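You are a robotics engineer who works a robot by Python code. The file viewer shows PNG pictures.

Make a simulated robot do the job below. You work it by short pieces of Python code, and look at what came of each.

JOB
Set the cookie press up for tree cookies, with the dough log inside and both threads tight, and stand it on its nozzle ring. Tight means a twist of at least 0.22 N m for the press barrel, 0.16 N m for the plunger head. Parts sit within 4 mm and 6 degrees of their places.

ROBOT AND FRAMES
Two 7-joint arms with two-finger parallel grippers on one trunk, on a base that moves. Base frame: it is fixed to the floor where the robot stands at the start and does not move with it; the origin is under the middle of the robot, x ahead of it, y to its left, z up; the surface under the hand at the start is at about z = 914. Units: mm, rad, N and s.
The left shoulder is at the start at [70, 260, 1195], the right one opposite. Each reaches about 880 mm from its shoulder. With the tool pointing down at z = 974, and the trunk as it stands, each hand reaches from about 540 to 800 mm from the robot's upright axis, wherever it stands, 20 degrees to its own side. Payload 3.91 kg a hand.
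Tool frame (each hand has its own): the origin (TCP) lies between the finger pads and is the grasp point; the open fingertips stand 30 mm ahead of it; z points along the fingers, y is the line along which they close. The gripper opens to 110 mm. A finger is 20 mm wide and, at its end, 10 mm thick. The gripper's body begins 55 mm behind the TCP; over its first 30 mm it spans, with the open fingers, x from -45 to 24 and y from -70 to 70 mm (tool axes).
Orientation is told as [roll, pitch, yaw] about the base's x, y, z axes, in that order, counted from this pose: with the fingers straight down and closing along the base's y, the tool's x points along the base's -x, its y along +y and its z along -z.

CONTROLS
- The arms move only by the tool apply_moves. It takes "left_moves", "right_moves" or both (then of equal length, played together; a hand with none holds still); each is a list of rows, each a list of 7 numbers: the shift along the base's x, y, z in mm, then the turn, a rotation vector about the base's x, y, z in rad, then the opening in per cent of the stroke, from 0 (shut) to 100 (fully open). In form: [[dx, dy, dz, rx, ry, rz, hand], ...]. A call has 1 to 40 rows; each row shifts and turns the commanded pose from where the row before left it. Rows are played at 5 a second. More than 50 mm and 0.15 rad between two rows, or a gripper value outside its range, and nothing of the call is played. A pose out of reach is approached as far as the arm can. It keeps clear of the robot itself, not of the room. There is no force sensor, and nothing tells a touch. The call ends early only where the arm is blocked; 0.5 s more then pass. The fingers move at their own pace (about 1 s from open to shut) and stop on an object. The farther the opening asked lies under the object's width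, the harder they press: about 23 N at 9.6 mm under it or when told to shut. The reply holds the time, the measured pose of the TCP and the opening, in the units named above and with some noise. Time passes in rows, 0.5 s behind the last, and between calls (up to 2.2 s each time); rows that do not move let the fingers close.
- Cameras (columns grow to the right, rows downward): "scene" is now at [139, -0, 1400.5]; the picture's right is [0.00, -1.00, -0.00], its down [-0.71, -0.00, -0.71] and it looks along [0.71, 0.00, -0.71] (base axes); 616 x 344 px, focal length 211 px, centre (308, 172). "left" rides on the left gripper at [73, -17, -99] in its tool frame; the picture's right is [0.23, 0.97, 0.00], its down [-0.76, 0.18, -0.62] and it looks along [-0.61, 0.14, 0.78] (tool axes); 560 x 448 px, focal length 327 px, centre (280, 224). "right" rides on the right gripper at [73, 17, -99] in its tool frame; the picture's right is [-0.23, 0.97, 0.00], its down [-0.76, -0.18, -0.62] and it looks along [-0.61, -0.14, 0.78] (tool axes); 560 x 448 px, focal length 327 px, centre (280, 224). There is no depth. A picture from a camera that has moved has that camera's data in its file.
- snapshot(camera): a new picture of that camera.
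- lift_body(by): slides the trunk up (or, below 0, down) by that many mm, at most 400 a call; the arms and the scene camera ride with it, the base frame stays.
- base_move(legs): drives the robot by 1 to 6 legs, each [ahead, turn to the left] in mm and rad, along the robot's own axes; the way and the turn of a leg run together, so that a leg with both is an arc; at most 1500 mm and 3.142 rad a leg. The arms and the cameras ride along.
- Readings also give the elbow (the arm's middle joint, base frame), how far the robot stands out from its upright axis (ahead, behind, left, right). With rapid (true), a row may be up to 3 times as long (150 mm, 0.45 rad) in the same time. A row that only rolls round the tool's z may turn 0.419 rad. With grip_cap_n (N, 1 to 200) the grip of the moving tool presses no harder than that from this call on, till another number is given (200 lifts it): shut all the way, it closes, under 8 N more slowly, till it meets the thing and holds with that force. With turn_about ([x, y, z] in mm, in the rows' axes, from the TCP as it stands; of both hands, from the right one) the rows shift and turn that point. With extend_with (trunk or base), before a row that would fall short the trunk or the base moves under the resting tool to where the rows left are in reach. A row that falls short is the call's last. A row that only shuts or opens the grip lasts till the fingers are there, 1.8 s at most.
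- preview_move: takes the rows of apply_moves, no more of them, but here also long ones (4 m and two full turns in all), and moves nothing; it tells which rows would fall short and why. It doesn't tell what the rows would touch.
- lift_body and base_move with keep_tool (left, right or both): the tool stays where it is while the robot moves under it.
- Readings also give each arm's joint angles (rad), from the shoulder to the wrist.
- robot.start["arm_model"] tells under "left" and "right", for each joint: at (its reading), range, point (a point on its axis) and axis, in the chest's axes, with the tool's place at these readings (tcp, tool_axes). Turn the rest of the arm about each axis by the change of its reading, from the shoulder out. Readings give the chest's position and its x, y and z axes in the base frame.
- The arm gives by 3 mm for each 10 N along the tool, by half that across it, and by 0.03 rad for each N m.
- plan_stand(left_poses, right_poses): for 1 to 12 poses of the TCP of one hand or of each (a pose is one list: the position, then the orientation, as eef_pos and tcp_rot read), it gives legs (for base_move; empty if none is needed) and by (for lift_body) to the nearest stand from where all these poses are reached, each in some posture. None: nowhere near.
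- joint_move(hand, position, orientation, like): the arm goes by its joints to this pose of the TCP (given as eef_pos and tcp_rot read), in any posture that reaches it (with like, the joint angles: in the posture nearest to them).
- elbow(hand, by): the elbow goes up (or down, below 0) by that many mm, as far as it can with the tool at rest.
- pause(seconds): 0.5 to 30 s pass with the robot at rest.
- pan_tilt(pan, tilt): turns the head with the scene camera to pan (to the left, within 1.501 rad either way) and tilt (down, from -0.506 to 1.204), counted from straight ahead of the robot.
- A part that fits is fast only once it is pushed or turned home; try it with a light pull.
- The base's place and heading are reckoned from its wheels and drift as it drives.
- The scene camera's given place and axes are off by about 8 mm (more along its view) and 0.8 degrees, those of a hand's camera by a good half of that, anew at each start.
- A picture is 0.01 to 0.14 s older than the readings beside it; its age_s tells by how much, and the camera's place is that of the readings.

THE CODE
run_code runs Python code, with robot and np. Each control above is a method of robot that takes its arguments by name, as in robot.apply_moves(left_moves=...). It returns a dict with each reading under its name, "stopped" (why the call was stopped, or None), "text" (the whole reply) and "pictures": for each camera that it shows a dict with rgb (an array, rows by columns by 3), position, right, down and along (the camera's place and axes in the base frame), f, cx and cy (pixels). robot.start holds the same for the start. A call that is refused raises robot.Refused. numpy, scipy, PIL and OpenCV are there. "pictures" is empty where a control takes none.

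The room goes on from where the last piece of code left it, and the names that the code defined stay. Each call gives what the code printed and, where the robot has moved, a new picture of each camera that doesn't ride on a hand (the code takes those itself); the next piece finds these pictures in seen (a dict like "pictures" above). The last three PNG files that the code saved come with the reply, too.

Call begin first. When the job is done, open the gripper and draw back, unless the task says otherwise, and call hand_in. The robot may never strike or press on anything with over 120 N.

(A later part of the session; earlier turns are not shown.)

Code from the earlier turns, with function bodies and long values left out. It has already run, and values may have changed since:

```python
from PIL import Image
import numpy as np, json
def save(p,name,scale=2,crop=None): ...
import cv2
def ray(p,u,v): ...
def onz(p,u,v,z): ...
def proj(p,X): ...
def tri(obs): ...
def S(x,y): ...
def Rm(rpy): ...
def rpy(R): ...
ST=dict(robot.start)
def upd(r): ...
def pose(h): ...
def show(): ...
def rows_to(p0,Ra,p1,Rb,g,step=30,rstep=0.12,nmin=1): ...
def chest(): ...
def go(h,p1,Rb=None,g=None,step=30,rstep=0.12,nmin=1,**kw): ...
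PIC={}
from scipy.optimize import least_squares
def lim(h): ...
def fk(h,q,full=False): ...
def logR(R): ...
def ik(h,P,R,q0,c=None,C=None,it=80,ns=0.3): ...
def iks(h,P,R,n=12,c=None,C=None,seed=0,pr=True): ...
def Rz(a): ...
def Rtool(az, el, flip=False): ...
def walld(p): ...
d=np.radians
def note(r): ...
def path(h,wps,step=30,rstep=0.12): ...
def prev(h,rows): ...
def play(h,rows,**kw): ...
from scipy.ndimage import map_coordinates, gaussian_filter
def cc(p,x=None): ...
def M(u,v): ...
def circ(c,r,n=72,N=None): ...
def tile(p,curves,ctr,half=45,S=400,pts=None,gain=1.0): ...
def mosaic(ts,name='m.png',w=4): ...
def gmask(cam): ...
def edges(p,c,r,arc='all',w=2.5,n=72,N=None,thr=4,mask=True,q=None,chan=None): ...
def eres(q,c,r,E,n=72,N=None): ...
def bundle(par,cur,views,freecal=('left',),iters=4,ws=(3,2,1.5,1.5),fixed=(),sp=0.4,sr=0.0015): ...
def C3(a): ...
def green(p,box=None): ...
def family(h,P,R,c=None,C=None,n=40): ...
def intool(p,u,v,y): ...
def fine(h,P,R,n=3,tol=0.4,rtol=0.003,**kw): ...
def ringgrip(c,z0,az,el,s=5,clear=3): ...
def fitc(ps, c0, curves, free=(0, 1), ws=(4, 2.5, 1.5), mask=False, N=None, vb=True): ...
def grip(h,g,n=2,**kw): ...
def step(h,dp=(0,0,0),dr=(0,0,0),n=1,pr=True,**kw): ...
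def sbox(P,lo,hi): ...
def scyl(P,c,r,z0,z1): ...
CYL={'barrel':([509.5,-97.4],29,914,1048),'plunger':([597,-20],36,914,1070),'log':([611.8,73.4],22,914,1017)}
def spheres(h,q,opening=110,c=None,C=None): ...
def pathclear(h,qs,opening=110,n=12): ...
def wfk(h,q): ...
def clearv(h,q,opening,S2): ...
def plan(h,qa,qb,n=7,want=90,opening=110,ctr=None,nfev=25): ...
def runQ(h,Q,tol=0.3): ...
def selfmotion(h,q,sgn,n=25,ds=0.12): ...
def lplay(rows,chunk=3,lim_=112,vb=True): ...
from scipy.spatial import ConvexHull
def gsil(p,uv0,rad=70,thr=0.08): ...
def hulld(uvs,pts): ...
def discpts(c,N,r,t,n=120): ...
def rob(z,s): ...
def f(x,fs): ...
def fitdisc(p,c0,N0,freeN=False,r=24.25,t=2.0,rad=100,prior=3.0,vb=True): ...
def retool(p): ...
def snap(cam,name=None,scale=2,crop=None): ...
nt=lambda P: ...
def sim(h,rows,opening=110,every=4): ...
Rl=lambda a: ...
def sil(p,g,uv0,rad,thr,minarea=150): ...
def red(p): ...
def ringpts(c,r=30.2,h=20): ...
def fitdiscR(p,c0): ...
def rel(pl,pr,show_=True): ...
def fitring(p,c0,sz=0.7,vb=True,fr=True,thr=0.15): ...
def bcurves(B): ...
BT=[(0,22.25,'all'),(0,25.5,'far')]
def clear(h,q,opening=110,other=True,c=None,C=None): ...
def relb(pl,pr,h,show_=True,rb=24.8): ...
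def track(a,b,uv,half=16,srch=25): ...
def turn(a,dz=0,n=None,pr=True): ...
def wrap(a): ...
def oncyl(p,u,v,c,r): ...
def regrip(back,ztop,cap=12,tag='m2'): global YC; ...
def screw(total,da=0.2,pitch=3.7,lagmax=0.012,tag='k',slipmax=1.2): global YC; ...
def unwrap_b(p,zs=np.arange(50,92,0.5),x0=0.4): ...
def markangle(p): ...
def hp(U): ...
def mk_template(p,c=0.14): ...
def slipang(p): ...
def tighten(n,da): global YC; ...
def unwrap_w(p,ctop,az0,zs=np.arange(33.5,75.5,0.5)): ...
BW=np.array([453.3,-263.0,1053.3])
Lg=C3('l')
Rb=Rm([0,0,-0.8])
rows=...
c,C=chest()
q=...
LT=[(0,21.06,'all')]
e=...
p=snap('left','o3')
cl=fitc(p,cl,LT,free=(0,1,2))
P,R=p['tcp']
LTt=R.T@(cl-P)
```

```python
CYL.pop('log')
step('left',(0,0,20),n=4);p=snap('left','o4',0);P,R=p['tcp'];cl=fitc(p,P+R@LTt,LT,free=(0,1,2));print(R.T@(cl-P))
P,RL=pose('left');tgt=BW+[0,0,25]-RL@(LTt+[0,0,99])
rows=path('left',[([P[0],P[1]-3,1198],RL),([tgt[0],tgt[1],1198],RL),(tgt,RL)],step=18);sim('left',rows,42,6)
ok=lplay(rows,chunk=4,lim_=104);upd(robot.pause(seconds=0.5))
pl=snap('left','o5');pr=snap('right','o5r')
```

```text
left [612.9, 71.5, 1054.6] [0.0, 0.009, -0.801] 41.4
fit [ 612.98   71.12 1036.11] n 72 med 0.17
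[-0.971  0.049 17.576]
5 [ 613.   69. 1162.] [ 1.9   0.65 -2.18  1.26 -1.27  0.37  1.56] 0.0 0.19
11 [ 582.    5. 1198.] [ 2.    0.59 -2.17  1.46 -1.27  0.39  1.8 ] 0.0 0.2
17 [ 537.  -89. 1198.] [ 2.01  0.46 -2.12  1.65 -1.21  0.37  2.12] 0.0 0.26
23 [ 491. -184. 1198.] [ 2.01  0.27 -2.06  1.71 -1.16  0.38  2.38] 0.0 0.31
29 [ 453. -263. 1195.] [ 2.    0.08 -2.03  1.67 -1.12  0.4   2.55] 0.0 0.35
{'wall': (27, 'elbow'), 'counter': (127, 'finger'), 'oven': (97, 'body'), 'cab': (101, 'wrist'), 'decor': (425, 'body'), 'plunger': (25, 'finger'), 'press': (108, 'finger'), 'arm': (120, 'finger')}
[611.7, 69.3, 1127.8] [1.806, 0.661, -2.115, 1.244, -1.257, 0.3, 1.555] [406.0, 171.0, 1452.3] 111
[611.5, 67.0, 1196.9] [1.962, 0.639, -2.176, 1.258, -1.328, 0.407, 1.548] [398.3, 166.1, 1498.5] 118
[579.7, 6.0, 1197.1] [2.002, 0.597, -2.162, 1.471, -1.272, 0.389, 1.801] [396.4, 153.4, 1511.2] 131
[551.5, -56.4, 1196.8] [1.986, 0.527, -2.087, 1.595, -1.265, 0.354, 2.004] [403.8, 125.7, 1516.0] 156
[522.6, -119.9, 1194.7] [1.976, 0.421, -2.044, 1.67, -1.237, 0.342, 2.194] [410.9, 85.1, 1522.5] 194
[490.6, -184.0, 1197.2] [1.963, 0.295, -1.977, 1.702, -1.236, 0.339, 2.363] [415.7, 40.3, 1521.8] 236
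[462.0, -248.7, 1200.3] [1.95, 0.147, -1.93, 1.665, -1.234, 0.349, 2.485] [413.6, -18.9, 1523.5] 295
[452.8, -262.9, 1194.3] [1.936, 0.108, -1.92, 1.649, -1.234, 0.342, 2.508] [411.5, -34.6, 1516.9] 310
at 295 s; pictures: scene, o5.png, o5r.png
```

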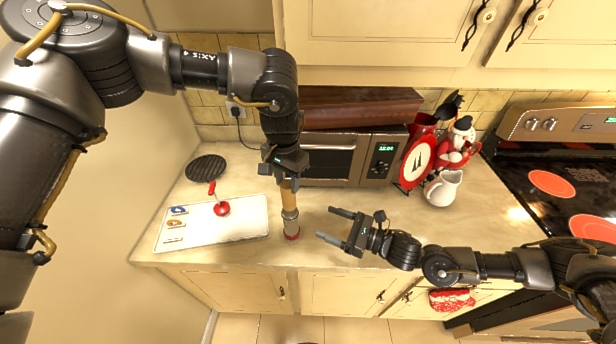

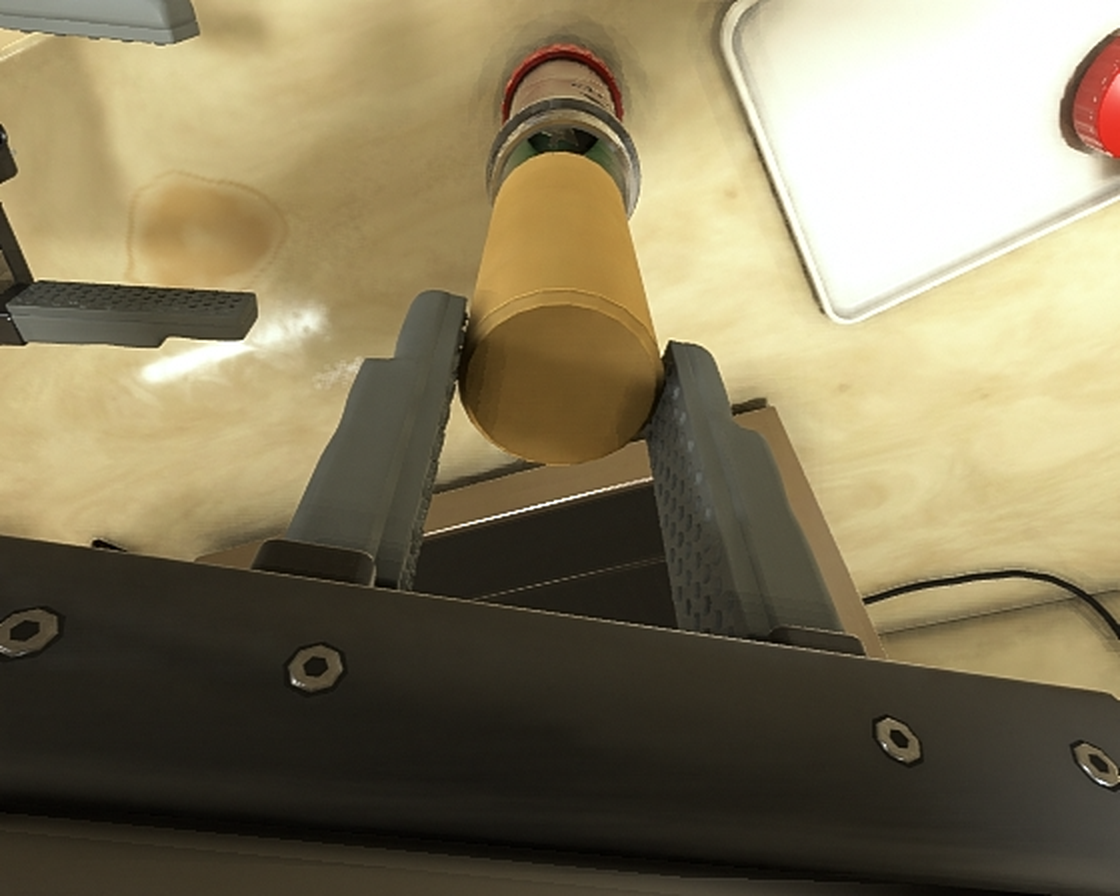

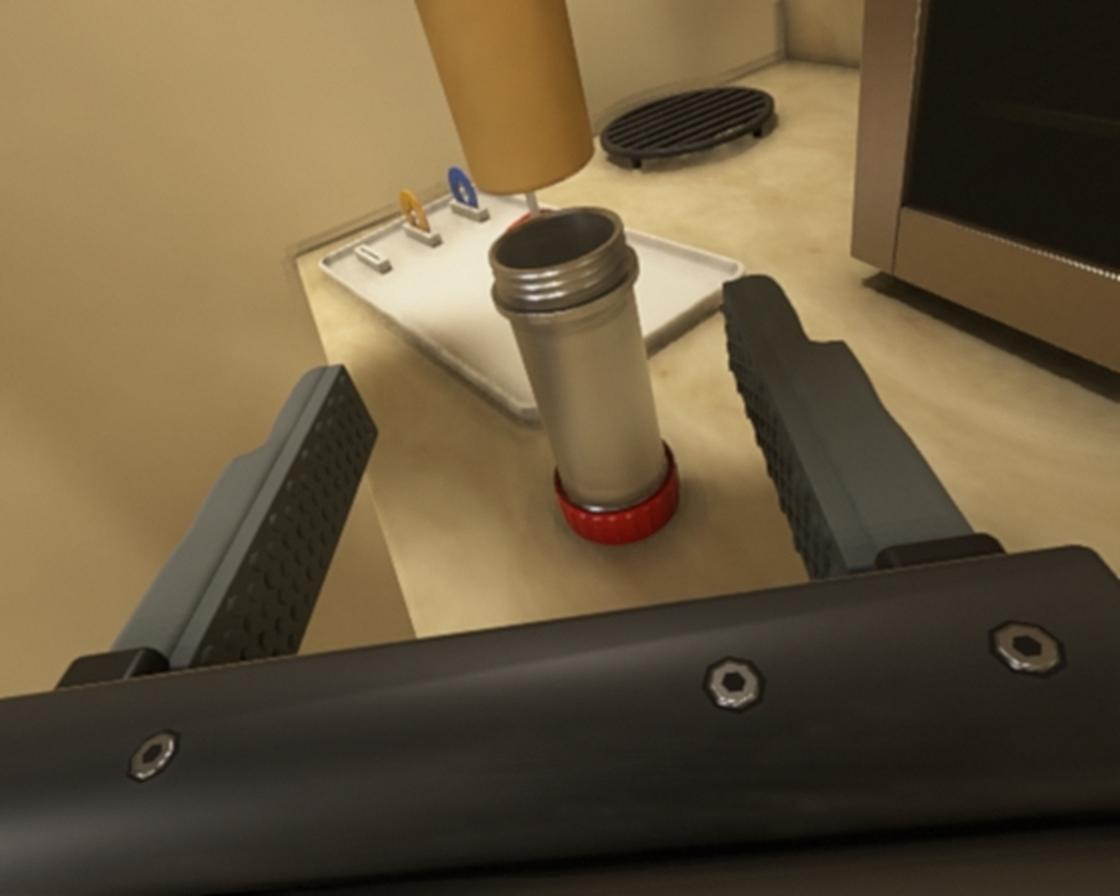

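```python
def rect(p,c,z0,z1,half=40,res=8):
    q=cc(p);v=np.array(c[:2])-q['position'][:2];l=np.array([-v[1],v[0]]);l/=np.linalg.norm(l)
    L,Z=np.meshgrid(np.arange(half,-half,-1/res),np.arange(z1,z0,-1/res));X=np.stack([c[0]+L*l[0],c[1]+L*l[1],Z],-1).reshape(-1,3);uv=proj(q,X).astype(np.float32)-0.5
    return cv2.remap(p['rgb'],uv[:,0].reshape(L.shape),uv[:,1].reshape(L.shape),cv2.INTER_CUBIC),l
def cyl_lat(p,c,za,zb,r,w=4,half=45,res=8):
    im,l=rect(p,c,za,zb,half,res);D=np.linalg.norm(np.array(c[:2])-cc(p)['position'][:2]);re=r/np.sqrt(1-r*r/D/D)
    g=np.linalg.norm(np.gradient(gaussian_filter(im.astype(float),(2,3,0)),axis=1),axis=2);g=np.median(g,0);Ls=np.arange(half,-half,-1/res)
    best=[]
    for s_ in(1,-1):
        m=np.abs(Ls-s_*re)<w;best.append(Ls[m][np.argmax(g[m])])
    return (best[0]+best[1])/2,(best[0]-best[1])/2-re,l
def grid(im,half=40,res=8):
    im=im.copy()
    for x in range(-30,31,10): im[::6,int((half-x)*res)]=(0,255,0) if x else (255,0,255)
    return im
step('left',(0,0,-19),n=4);upd(robot.pause(seconds=0.5))
def rell(tag):
    pl=snap('left',tag,0);pr=snap('right',tag+'r',0);A=[];b=[]
    for p,zl,zb,rb in((pl,(1075,1110),(1030,1040),28.5),(pr,(1064,1085),(990,1025),25)):
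        a=cyl_lat(p,BW,*zl,21);k=cyl_lat(p,BW,*zb,rb);A.append(a[2]);b.append(a[0]-k[0]);print('log',np.round(a[:2],2),'barrel',np.round(k[:2],2),a[2].round(2))
    e=np.linalg.solve(A,b);print('offset',e.round(2))
    Image.fromarray(np.hstack([grid(rect(p,BW,985,1110)[0]) for p in(pl,pr)])).save('m.png');return e
e=rell('o6')
```

```text
left [453.1, -262.3, 1174.4] [-0.004, 0.002, -0.799] 41.4
log [-1.81 -0.15] barrel [-0.5  -1.81] [0.52 0.86]
log [-0.69  0.1 ] barrel [-2.19 -0.09] [-0.85  0.52]
offset [-1.97 -0.34]
at 297 s; pictures: scene, m.png
```

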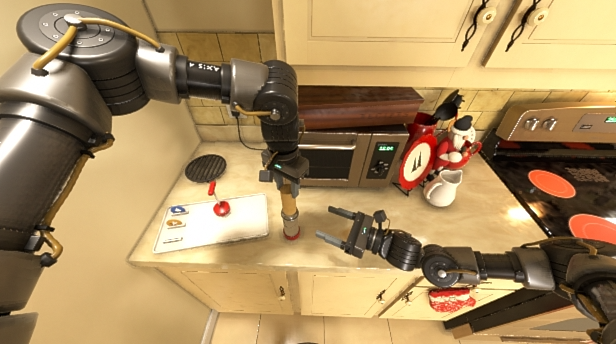

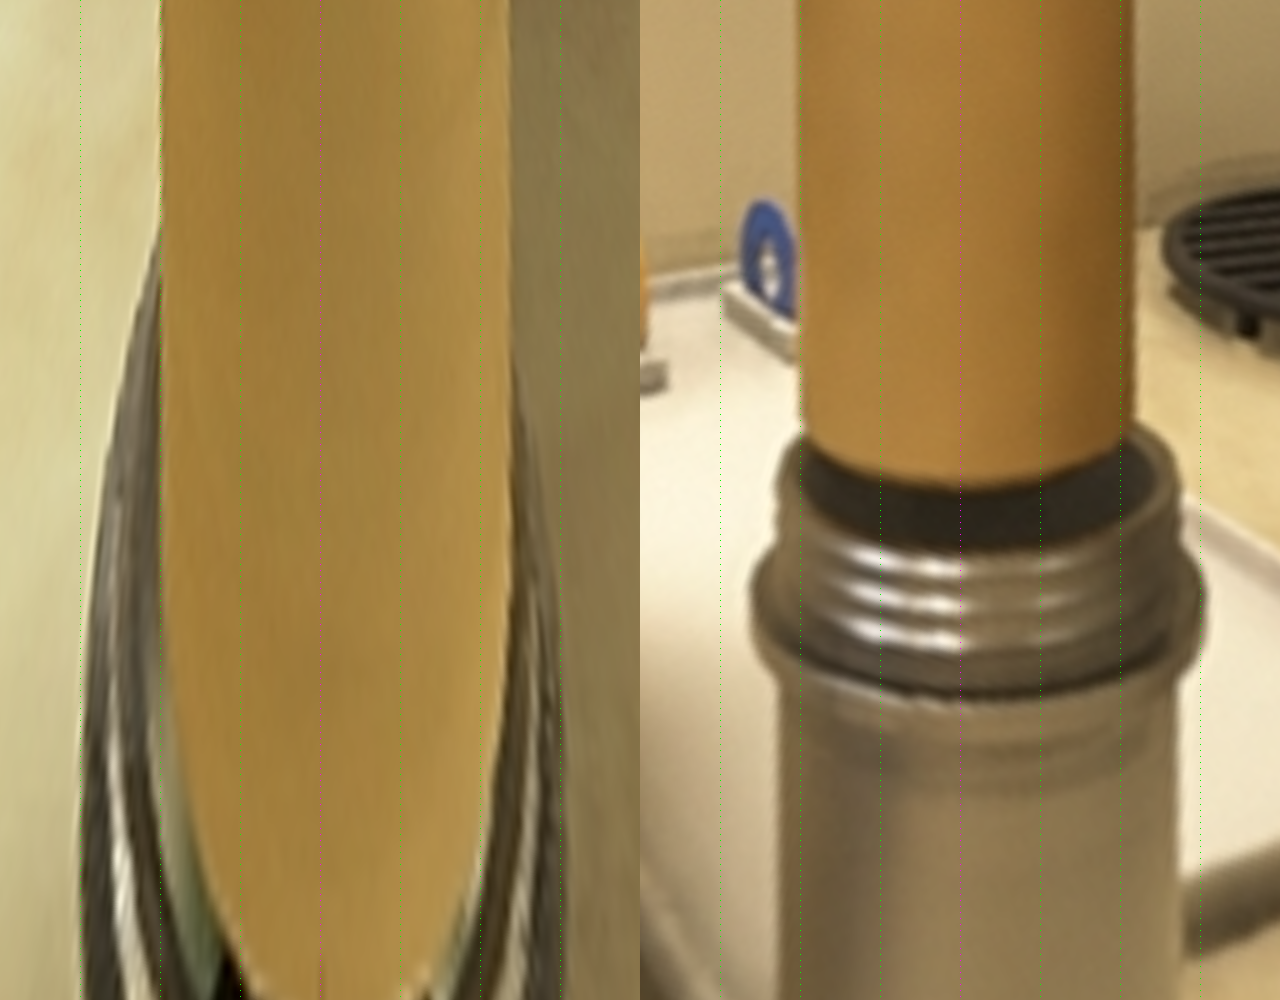

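```python
for i in range(4):
    step('left',(-e[0]*0.8,-e[1]*0.8,-0.5),n=2);upd(robot.pause(seconds=0.5));e=rell('o7')
    if np.linalg.norm(e)<0.6: break
```

```text
left [455.3, -264.0, 1174.1] [-0.005, 0.005, -0.799] 41.4
log [ 0.56 -0.41] barrel [ 1.62 -1.83] [0.54 0.84]
log [-1.25  0.91] barrel [-2.19 -0.09] [-0.85  0.52]
offset [-1.34 -0.4 ]
left [457.8, -262.2, 1173.9] [-0.005, 0.002, -0.8] 41.4
log [ 1.06 -0.56] barrel [ 0.44 -1.85] [0.55 0.83]
log [-1.75  1.29] barrel [-2.31 -0.09] [-0.85  0.52]
offset [-0.14  0.85]
left [457.2, -264.5, 1174.4] [-0.005, 0.002, -0.8] 41.4
log [-0.56 -1.38] barrel [ 0.44 -2.43] [0.54 0.84]
log [-2.25  1.66] barrel [-2.31 -0.09] [-0.85  0.52]
offset [-0.57 -0.82]
left [457.4, -265.4, 1173.2] [-0.005, 0.002, -0.8] 41.4
log [ 0.25 -1.05] barrel [ 0.38 -2.05] [0.54 0.84]
log [-2.12  1.54] barrel [-2.25 -0.15] [-0.85  0.52]
offset [-0.17 -0.04]
at 302 s; pictures: scene, m.png
```

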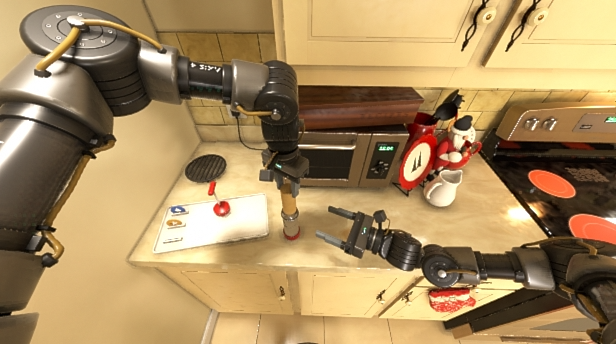

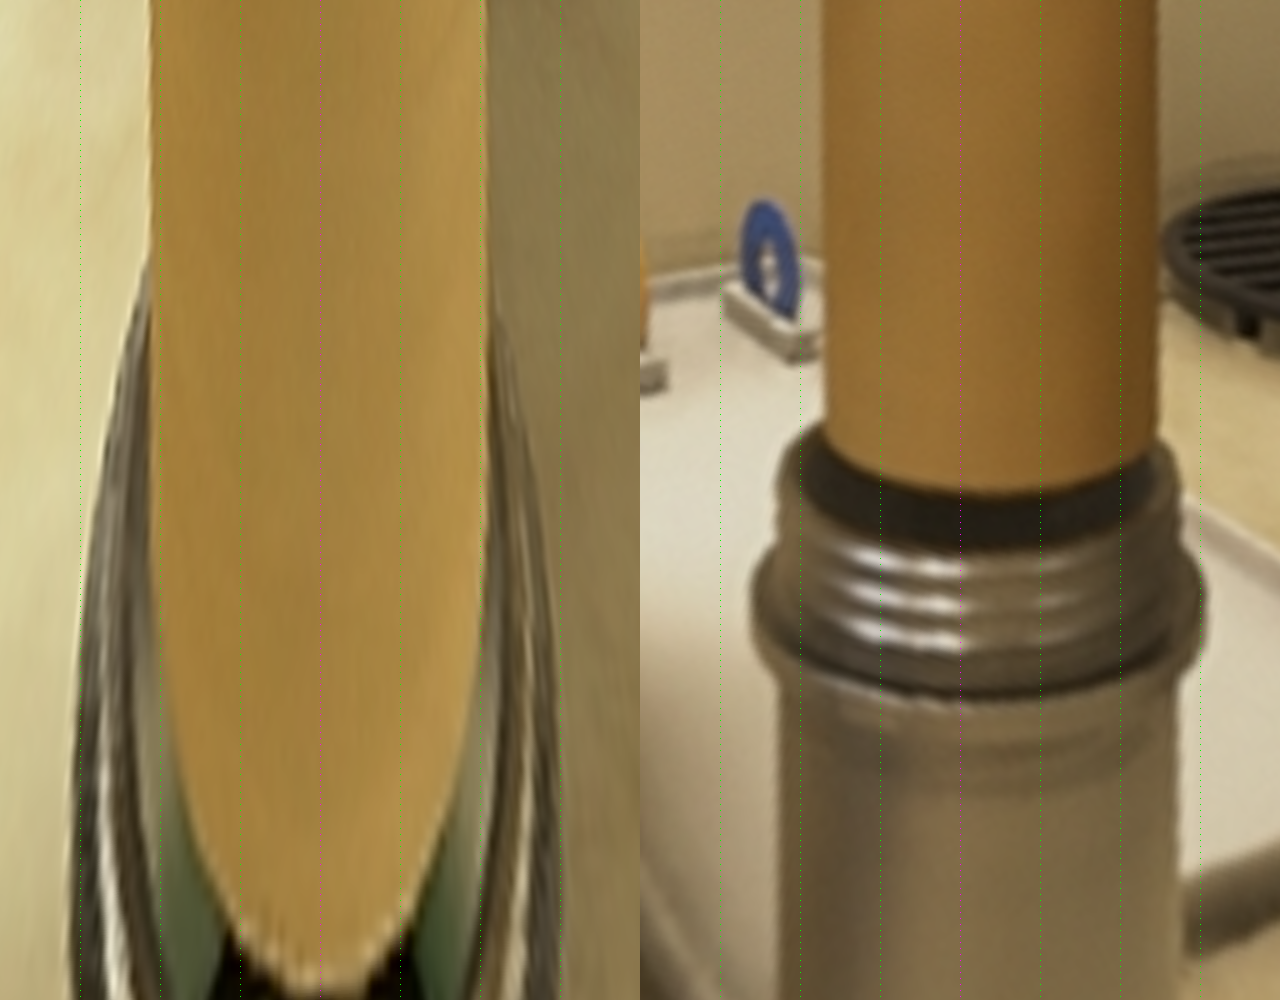

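```python
def log_lat(p,c,za,zb,half=45,res=8):
    im,l=rect(p,c,za,zb,half,res);im=im.astype(float);s=np.median((im[:,:,0]-im[:,:,2])/(im[:,:,0]+5),0);Ls=np.arange(half,-half,-1/res);g=np.gradient(gaussian_filter(s,2))
    m1=(Ls>14)&(Ls<28);m2=(Ls<-14)&(Ls>-28);a=Ls[m1][np.argmax(g[m1])];b=Ls[m2][np.argmin(g[m2])];return (a+b)/2,(a-b)/2,l
def rell(tag):
    pl=snap('left',tag,0);pr=snap('right',tag+'r',0);A=[];b=[]
    for p,zl,zb,rb in((pl,(1075,1110),(988,996),28.5),(pr,(1064,1085),(990,1025),25)):
        a=log_lat(p,BW,*zl);k=cyl_lat(p,BW,*zb,rb,w=3.5);A.append(a[2]);b.append(a[0]-k[0]);print('log',np.round(a[:2],2),'barrel',np.round(k[:2],2),a[2].round(2))
    e=np.linalg.solve(A,b);print('offset',e.round(2))
    Image.fromarray(np.hstack([grid(rect(p,BW,975,1100)[0]) for p in(pl,pr)])).save('m.png');return e
e=rell('o8')
for i in range(3):
    step('left',(-e[0]*0.75,-e[1]*0.75,-0.7),n=2);upd(robot.pause(seconds=0.5));e=rell('o8')
    if np.linalg.norm(e)<0.65: break
```

```text
log [-0.12 21.25] barrel [ 0.75 -0.67] [0.54 0.84]
log [-1.56 23.06] barrel [-2.25 -0.15] [-0.85  0.52]
offset [-1.03 -0.38]
left [458.7, -263.5, 1174.7] [-0.005, 0.002, -0.8] 41.4
log [ 0.75 21.25] barrel [ 0.   -0.65] [0.55 0.83]
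log [-1.56 23.06] barrel [-2.19 -0.09] [-0.85  0.52]
offset [-0.13  0.99]
left [456.4, -263.0, 1171.7] [-0.005, 0.002, -0.8] 41.4
log [ 1.44 21.44] barrel [-0.69 -2.81] [0.56 0.83]
log [-1.5  22.88] barrel [-2.31 -0.09] [-0.85  0.52]
offset [0.43 2.27]
left [457.0, -265.8, 1171.3] [-0.005, 0.002, -0.8] 41.4
log [-0.12 21.  ] barrel [-0.44 -2.68] [0.54 0.84]
log [-2.38 23.88] barrel [-2.19 -0.09] [-0.85  0.52]
offset [0.32 0.17]
at 305 s; pictures: scene, m.png
```

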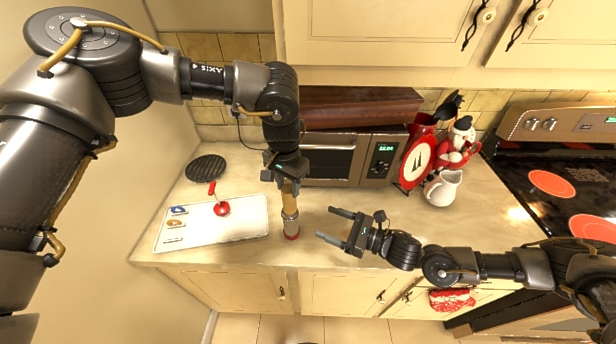

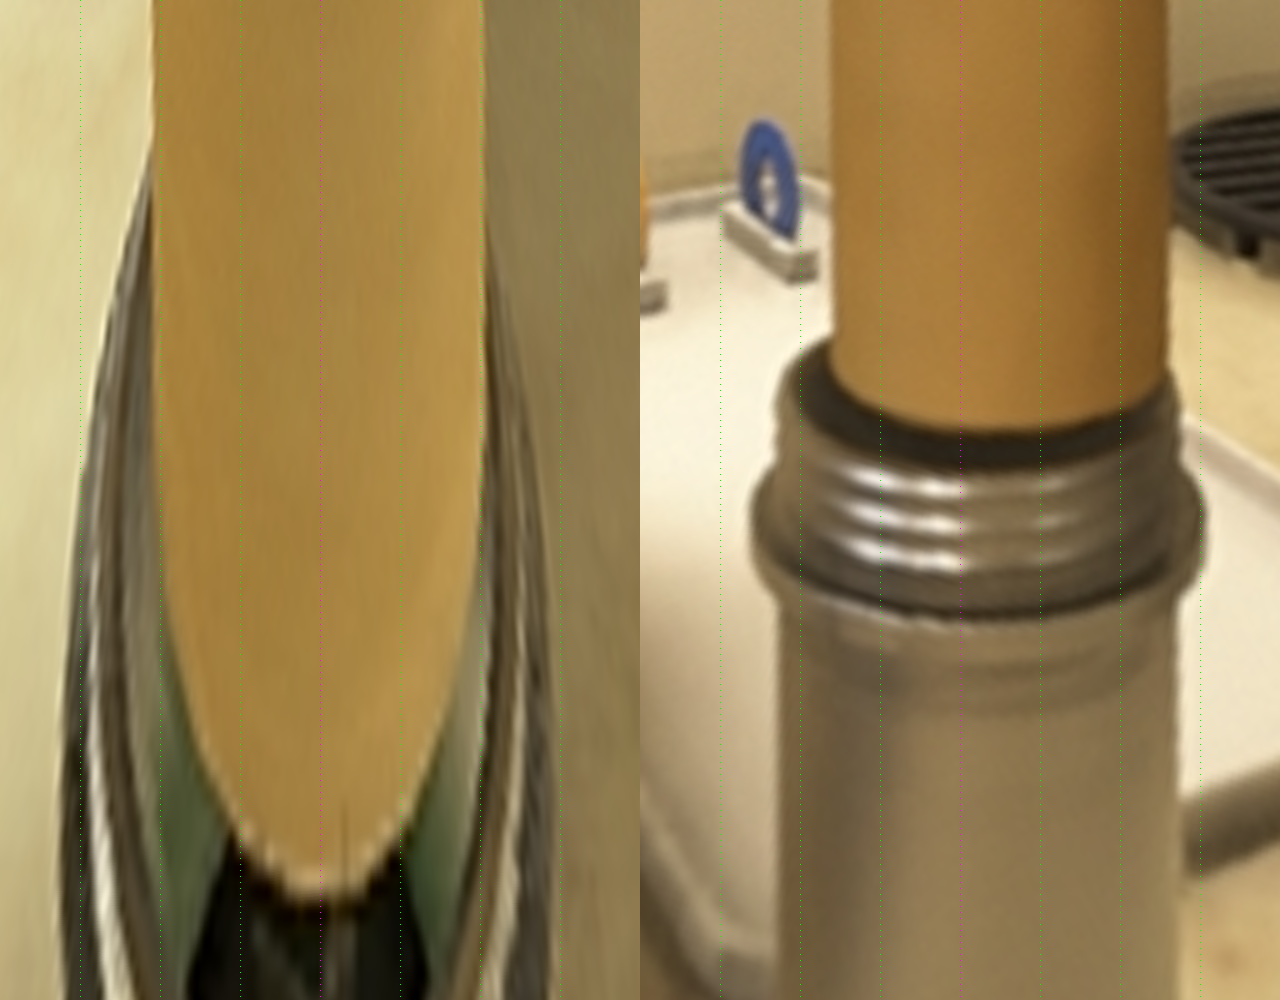

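```python
def edge_pair(p,c,za,zb,re,w,chan,c0=0,half=45,res=8):
    im,l=rect(p,c,za,zb,half,res);im=im.astype(float);s=np.median(chan(im),0);Ls=np.arange(half,-half,-1/res);g=np.abs(np.gradient(gaussian_filter(s,2)))
    cs=np.arange(c0-5,c0+5,0.125);rs=np.arange(re-w,re+w+.01,0.125);f=lambda x:np.interp(-x,-Ls,g)
    Sc=np.sqrt(f(cs[:,None]+rs)*f(cs[:,None]-rs));i,j=np.unravel_index(Sc.argmax(),Sc.shape);return cs[i],rs[j],l
satc=lambda im:(im[:,:,0]-im[:,:,2])/(im[:,:,0]+5);lum=lambda im:np.log(im.mean(2)+10)
def rell(tag):
    pl=snap('left',tag,0);pr=snap('right',tag+'r',0);A=[];b=[];ims=[]
    for p,zl,rl,zb,rb in((pl,(1075,1110),21.3,(972,986),31),(pr,(1090,1102),21.1,(990,1025),25)):
        a=edge_pair(p,BW,*zl,rl,0.8,satc);k=edge_pair(p,BW,*zb,rb,0.8,lum);A.append(a[2]);b.append(a[0]-k[0]);print('log',np.round(a[:2],2),'barrel',np.round(k[:2],2),a[2].round(2))
        im=rect(p,BW,965,1105)[0].copy()
        for s_ in(1,-1): im[:560:5,int((40-a[0]-s_*a[1])*8)]=(0,0,255);im[560::5,int((40-k[0]-s_*k[1])*8)]=(255,0,0)
        ims.append(im)
    e=np.linalg.solve(A,b);print('offset',e.round(2))
    Image.fromarray(np.hstack(ims)).save('m.png');return e
e=rell('o9');step('left',(-1.2,2.1,0.3),n=2);upd(robot.pause(seconds=0.5));e=rell('o9')
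```

```text
log [-0.12 21.  ] barrel [ 1.62 30.32] [0.54 0.84]
log [-4.88 21.05] barrel [-2.25 24.95] [-0.85  0.52]
offset [ 1.3  -2.92]
left [457.3, -263.8, 1172.6] [-0.005, 0.002, -0.8] 41.4
log [ 1.62 21.5 ] barrel [ 0.62 30.45] [0.56 0.83]
log [-2.62 20.8 ] barrel [-2.38 24.95] [-0.85  0.52]
offset [0.73 0.71]
at 307 s; pictures: scene, m.png
```

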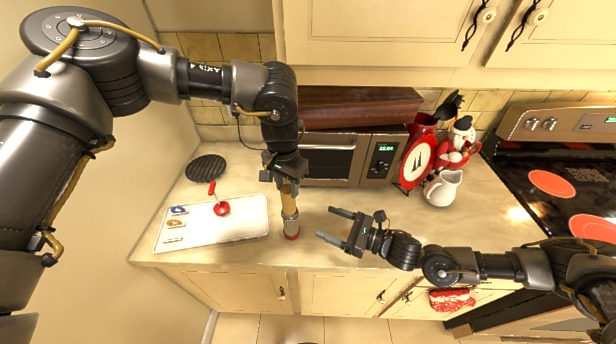

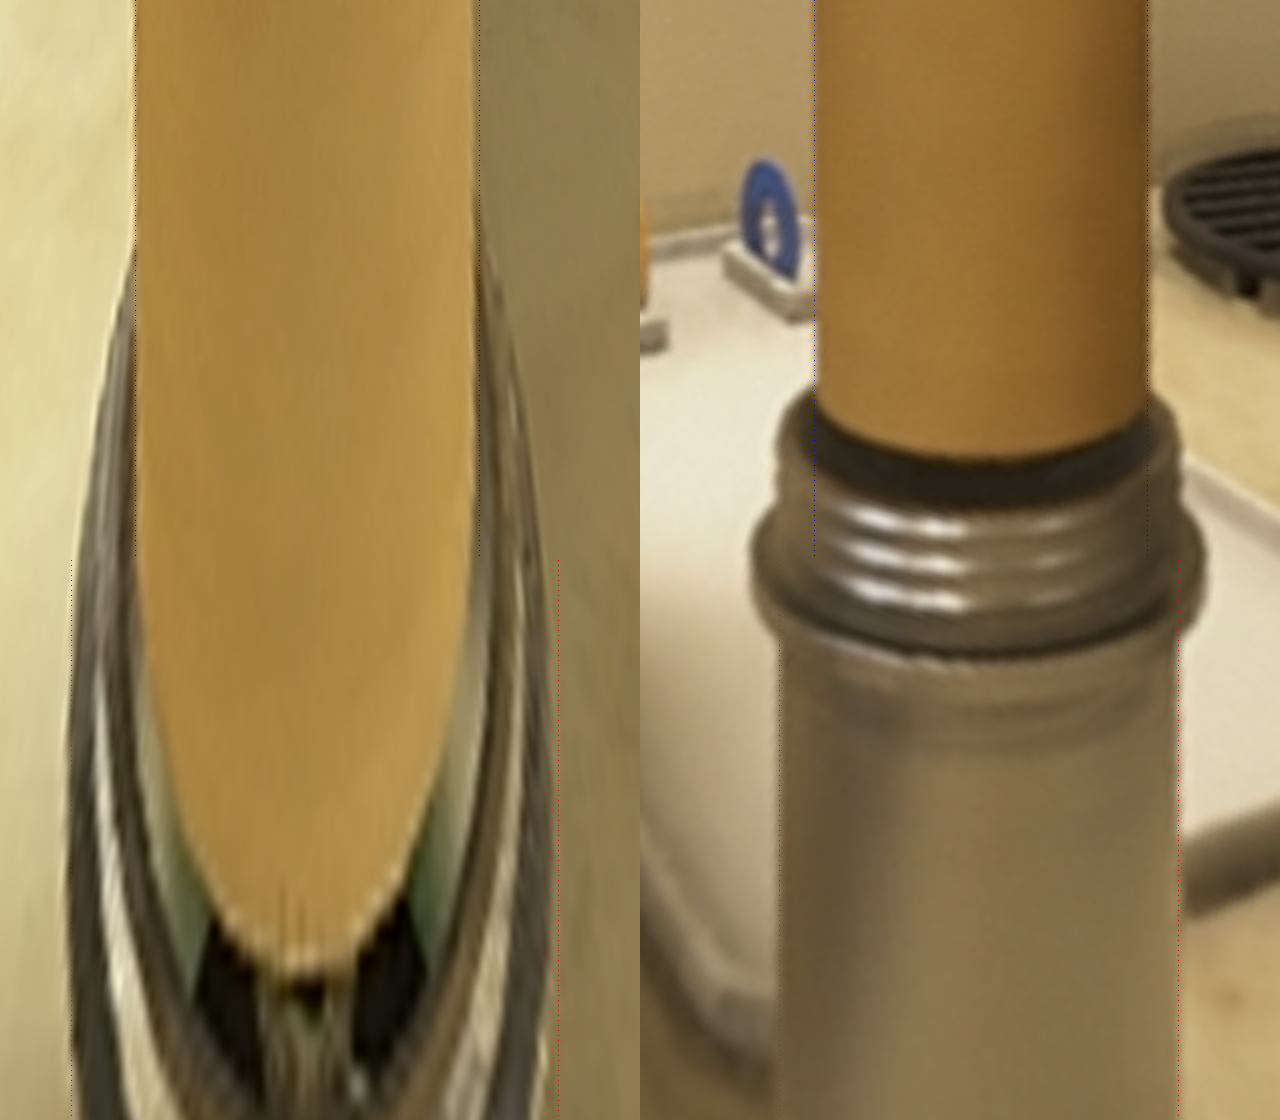

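```python
step('left',(-0.3,0,-12),n=8);pl=snap('left','o10',0);pr=snap('right','o10r',0);P,R=pl['tcp'];cl=fitc(pl,P+R@LTt,LT,free=(0,1,2));print(R.T@(cl-P))
Image.fromarray(np.hstack([rect(p,BW,965,1105)[0] for p in(pl,pr)])).save('m.png')
```

```text
left [454.7, -264.1, 1159.3] [-0.005, 0.002, -0.8] 41.4
fit [ 454.34 -264.12 1140.6 ] n 70 med 0.18
[-0.914  0.029 17.464]
at 309 s; pictures: scene, m.png
```

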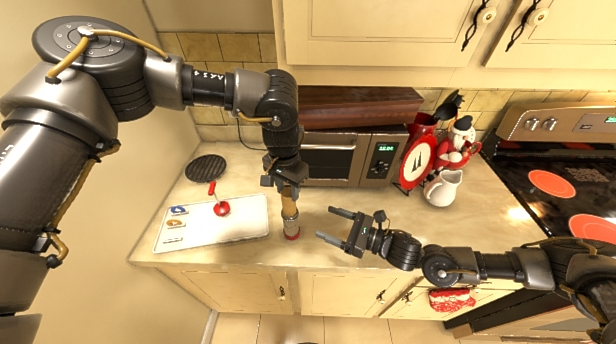

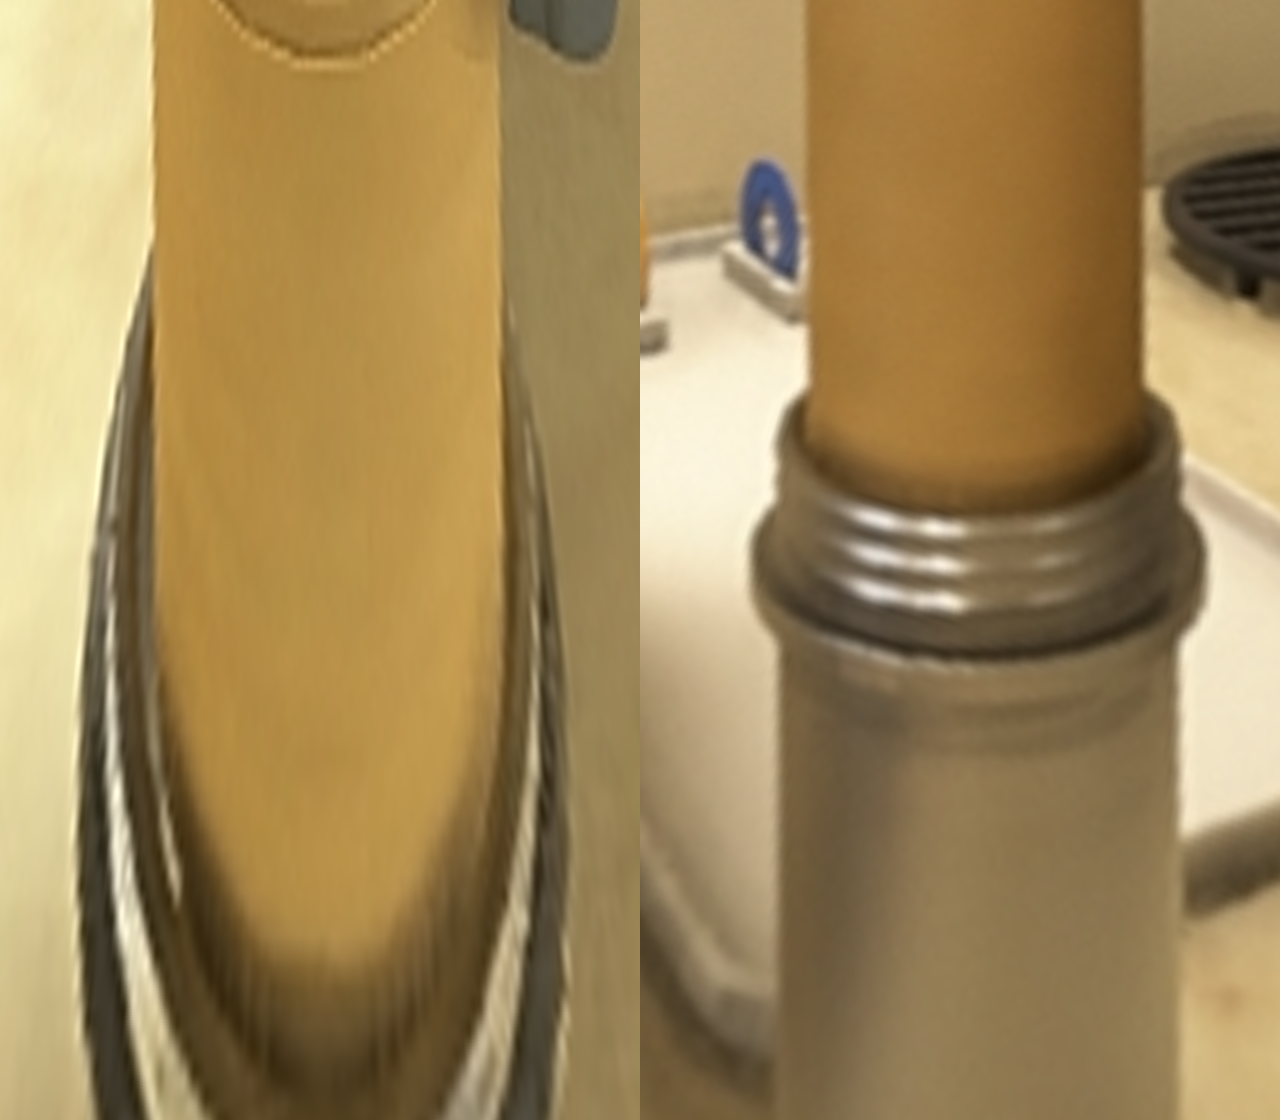

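```python
step('left',(0,0.3,-36),n=12);pr=snap('right','o11r',0);step('left',(0,0,1086.5-ST['left_eef_pos'][2]),n=12)
pl=snap('left','o12',0);pr2=snap('right','o12r',0);P,R=pl['tcp'];cl=fitc(pl,P+R@LTt,LT,free=(0,1,2));print(R.T@(cl-P))
Image.fromarray(np.hstack([rect(p,BW,900,1110,50,5)[0] for p in(pr,pr2)]+[np.vstack([tile(pl,[],BW,100,700),np.zeros((350,700,3),np.uint8)])])).save('m.png')
```

```text
left [455.1, -264.3, 1124.8] [-0.003, 0.002, -0.8] 41.4
left [456.5, -263.2, 1086.1] [-0.005, 0.002, -0.8] 41.4
fit [ 456.76 -263.69 1068.44] n 69 med 0.19
[-0.971  0.029 17.553]
at 314 s; pictures: scene, m.png
```

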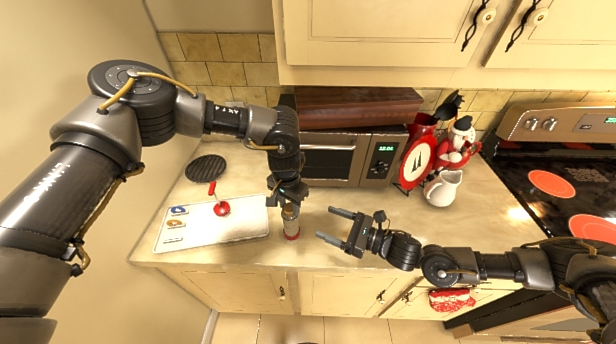

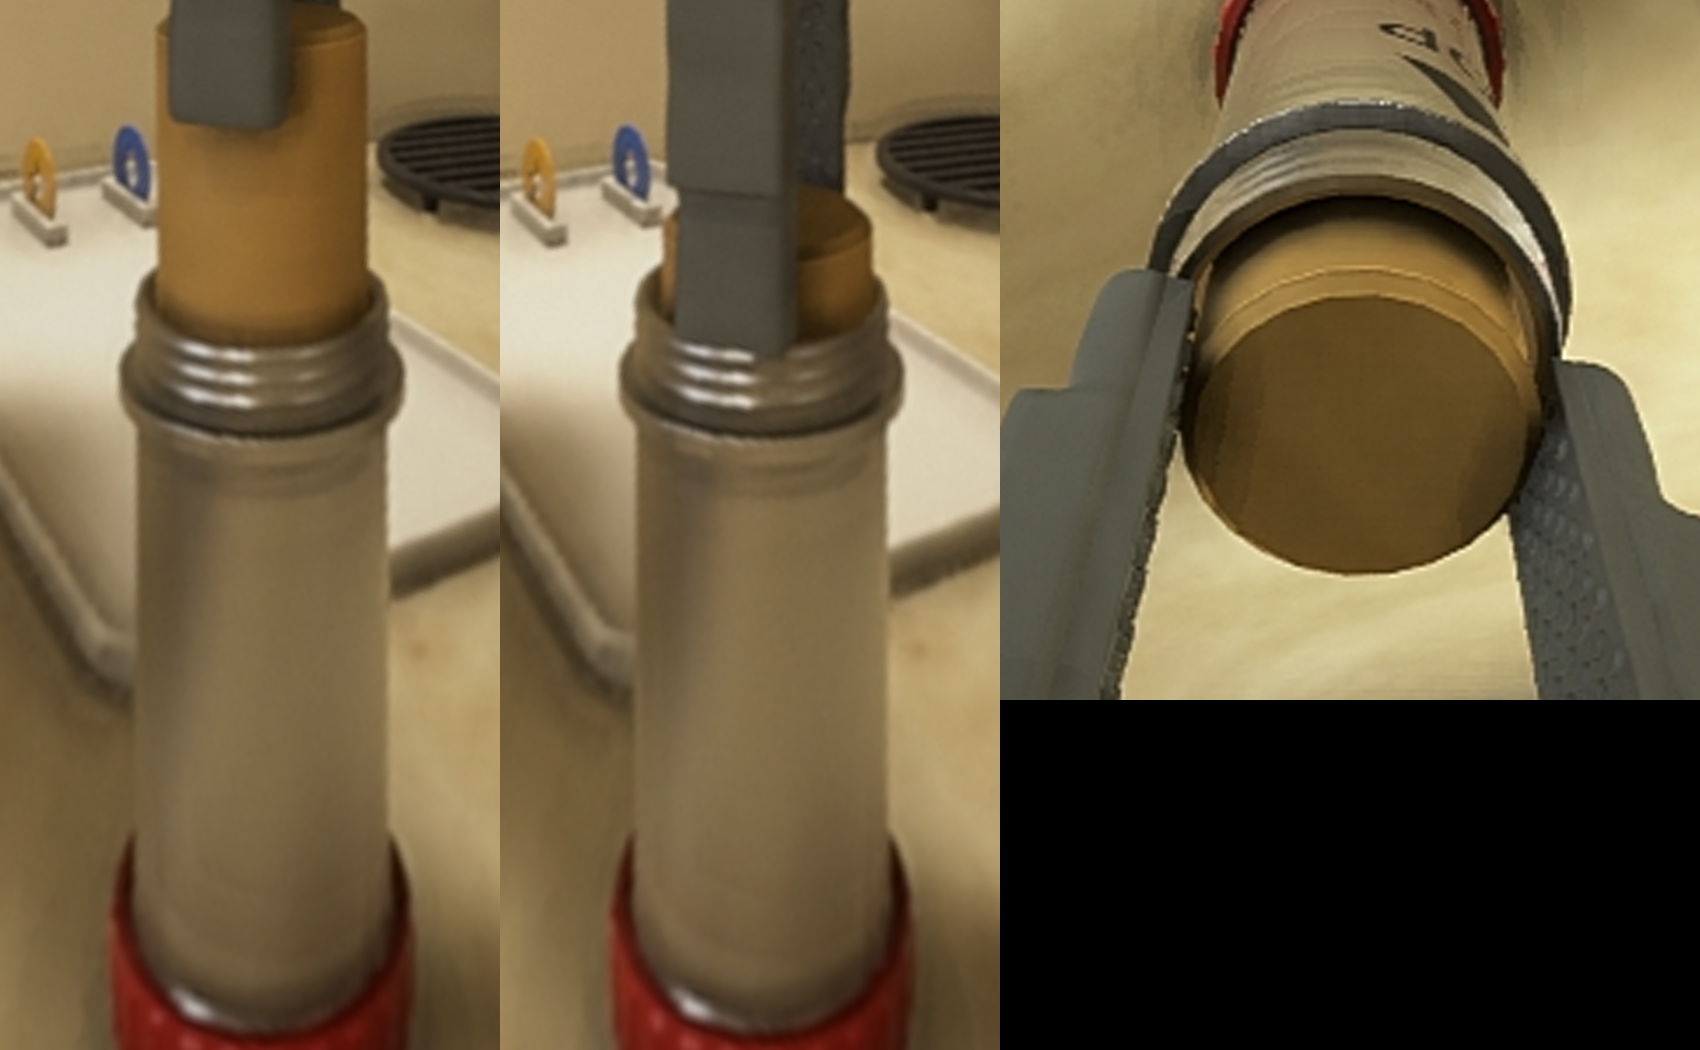

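```python
step('left',(0,0,-1.5));grip('left',48,3);step('left',(0,0,30),n=3)
P,R=pose('left');cam=cc(snap('left'))['position'];sh=(BW-cam)*[1,1,0]*0.55
step('left',sh+[0,0,20],n=4);upd(robot.pause(seconds=0.5))
pl=snap('left','p1',0);pr=snap('right','p1r',0);BW=fitc(pl,BW,BT,free=(0,1))
mosaic([tile(pl,[circ(BW,22.25,40),circ(BW-[0,0,30],19.5,40)],BW,80,800,gain=1.6),tile(pr,[],BW-[0,0,60],110,800)])
```

```text
left [455.9, -265.0, 1084.6] [-0.002, 0.002, -0.8] 41.4
left opening 52.6 [454.9, -265.3, 1083.5]
left [453.8, -264.7, 1113.6] [-0.002, 0.002, -0.8] 52.6
left [487.2, -282.0, 1133.3] [-0.002, 0.002, -0.8] 52.6
fit [ 454.37 -261.71 1053.3 ] n 108 med 0.24
at 319 s; pictures: scene, m.png
```

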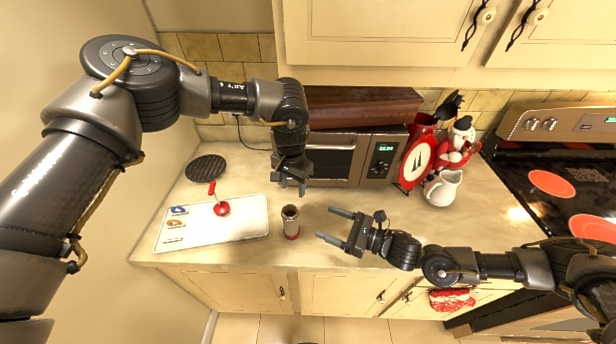

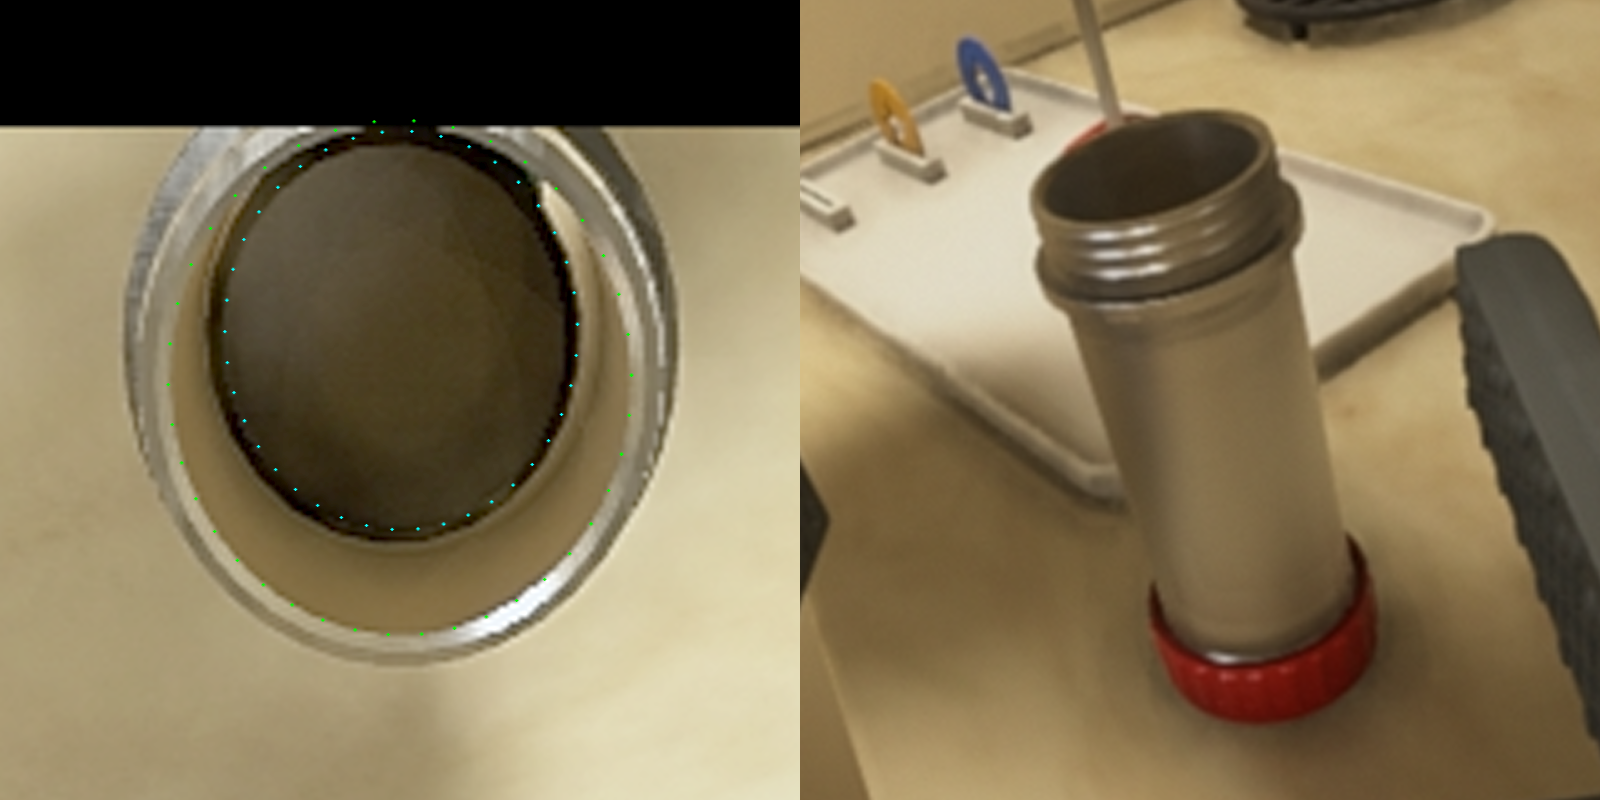

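```python
def blob(p,uv0,thr=0.15):
    m=(red(p)>thr).astype(np.uint8);n,lab,st,ce=cv2.connectedComponentsWithStats(m)
    cand=[i for i in range(1,n) if st[i,4]>300];i=min(cand,key=lambda i:np.linalg.norm(ce[i]/4-uv0))
    cs,_=cv2.findContours((lab==i).astype(np.uint8),cv2.RETR_EXTERNAL,cv2.CHAIN_APPROX_NONE);P=np.vstack([c[:,0] for c in cs]).astype(float)
    H=ConvexHull(P);dist=(P@H.equations[:,:2].T+H.equations[:,2]).max(1);return (P[dist>-3][::5]+0.5)/4
SP=np.random.default_rng(0).normal(size=(60,3));SP/=np.linalg.norm(SP,axis=1)[:,None]
def hpts(c,az,L,w,h,rr=5):
    cor=np.array([[a*(L/2-rr),b*(w/2-rr),e*(h/2-rr)] for a in(-1,1) for b in(-1,1) for e in(-1,1)]);return (cor[:,None]+rr*SP[None]).reshape(-1,3)@Rz(az).T+c
def cappts(cx,cy,z0,z1,r): return np.vstack([circ([cx,cy,z0],r,72),circ([cx,cy,z1],r,72),circ([cx,cy,z1+5],5,12)])
hv=['b2','d2','g1','g3','n1r'];H0=np.array([595,-20,1059.]);HS={v:blob(PIC[v],proj(cc(PIC[v]),H0)[0]) for v in hv}
def f(x,fs): return np.concatenate([np.concatenate([0.4*rob(hulld(proj(cc(PIC[v]),hpts(x[:3]+x[7+3*j:10+3*j],*x[3:7])),HS[v]),fs),x[7+3*j:10+3*j]/0.8]) for j,v in enumerate(hv)])
x=np.array([595,-20,1059,d(-15),60,16,16]+[0]*15,float)
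for fs in(5,1.5,0.6): x=least_squares(f,x,args=(fs,),x_scale=[1,1,1,.03,1,1,1]+[1]*15).x
XH=x.copy();print('handle',x[:7],np.degrees(x[3]),x[7:].round(1))
cv_=['b2','d2','d4','g1','g3','c2','c1'];C0=np.array([597,-20,935.]);CS={v:blob(PIC[v],proj(cc(PIC[v]),C0)[0]) for v in cv_}
def f(x,fs): return np.concatenate([np.concatenate([0.4*rob(hulld(proj(cc(PIC[v]),cappts(*x[:5])+x[5+3*j:8+3*j]),CS[v]),fs),x[5+3*j:8+3*j]/0.8]) for j,v in enumerate(cv_)])
x=np.array([597,-20,924,945,31]+[0]*21,float)
for fs in(5,1.5,0.6): x=least_squares(f,x,args=(fs,)).x
XC=x.copy();print('cap',x[:5],x[5:].round(1))
mosaic([tile(PIC[v],[hpts(XH[:3],*XH[3:7])[::3]],XH[:3],60,400) for v in hv[1:]]+[tile(PIC[v],[cappts(*XC[:5])[::2],circ([XC[0],XC[1],917.5],21,40)],[XC[0],XC[1],935],55,400,gain=1.5) for v in['d4','g3','c2','d2']])
```

```text
handle [ 595.608  -18.903 1054.28    -0.097   55.414   17.088   15.03 ] -5.549869907041758 [ 0.2  0.5 -0.  -0.8 -0.8 -0.6  0.7 -0.2  0.7 -0.1  0.7  0.7  0.  -0.2 -0.8]
cap [594.686 -18.854 927.195 947.161  28.786] [-0.1  0.6  0.  -0.2 -0.8  0.1 -0.1 -0.5  0.9  0.7  0.2  0.4 -0.   1.   0.1 -0.1 -0.3 -0.8 -0.1 -0.3 -0.7]
at 319 s; pictures: m.png
```

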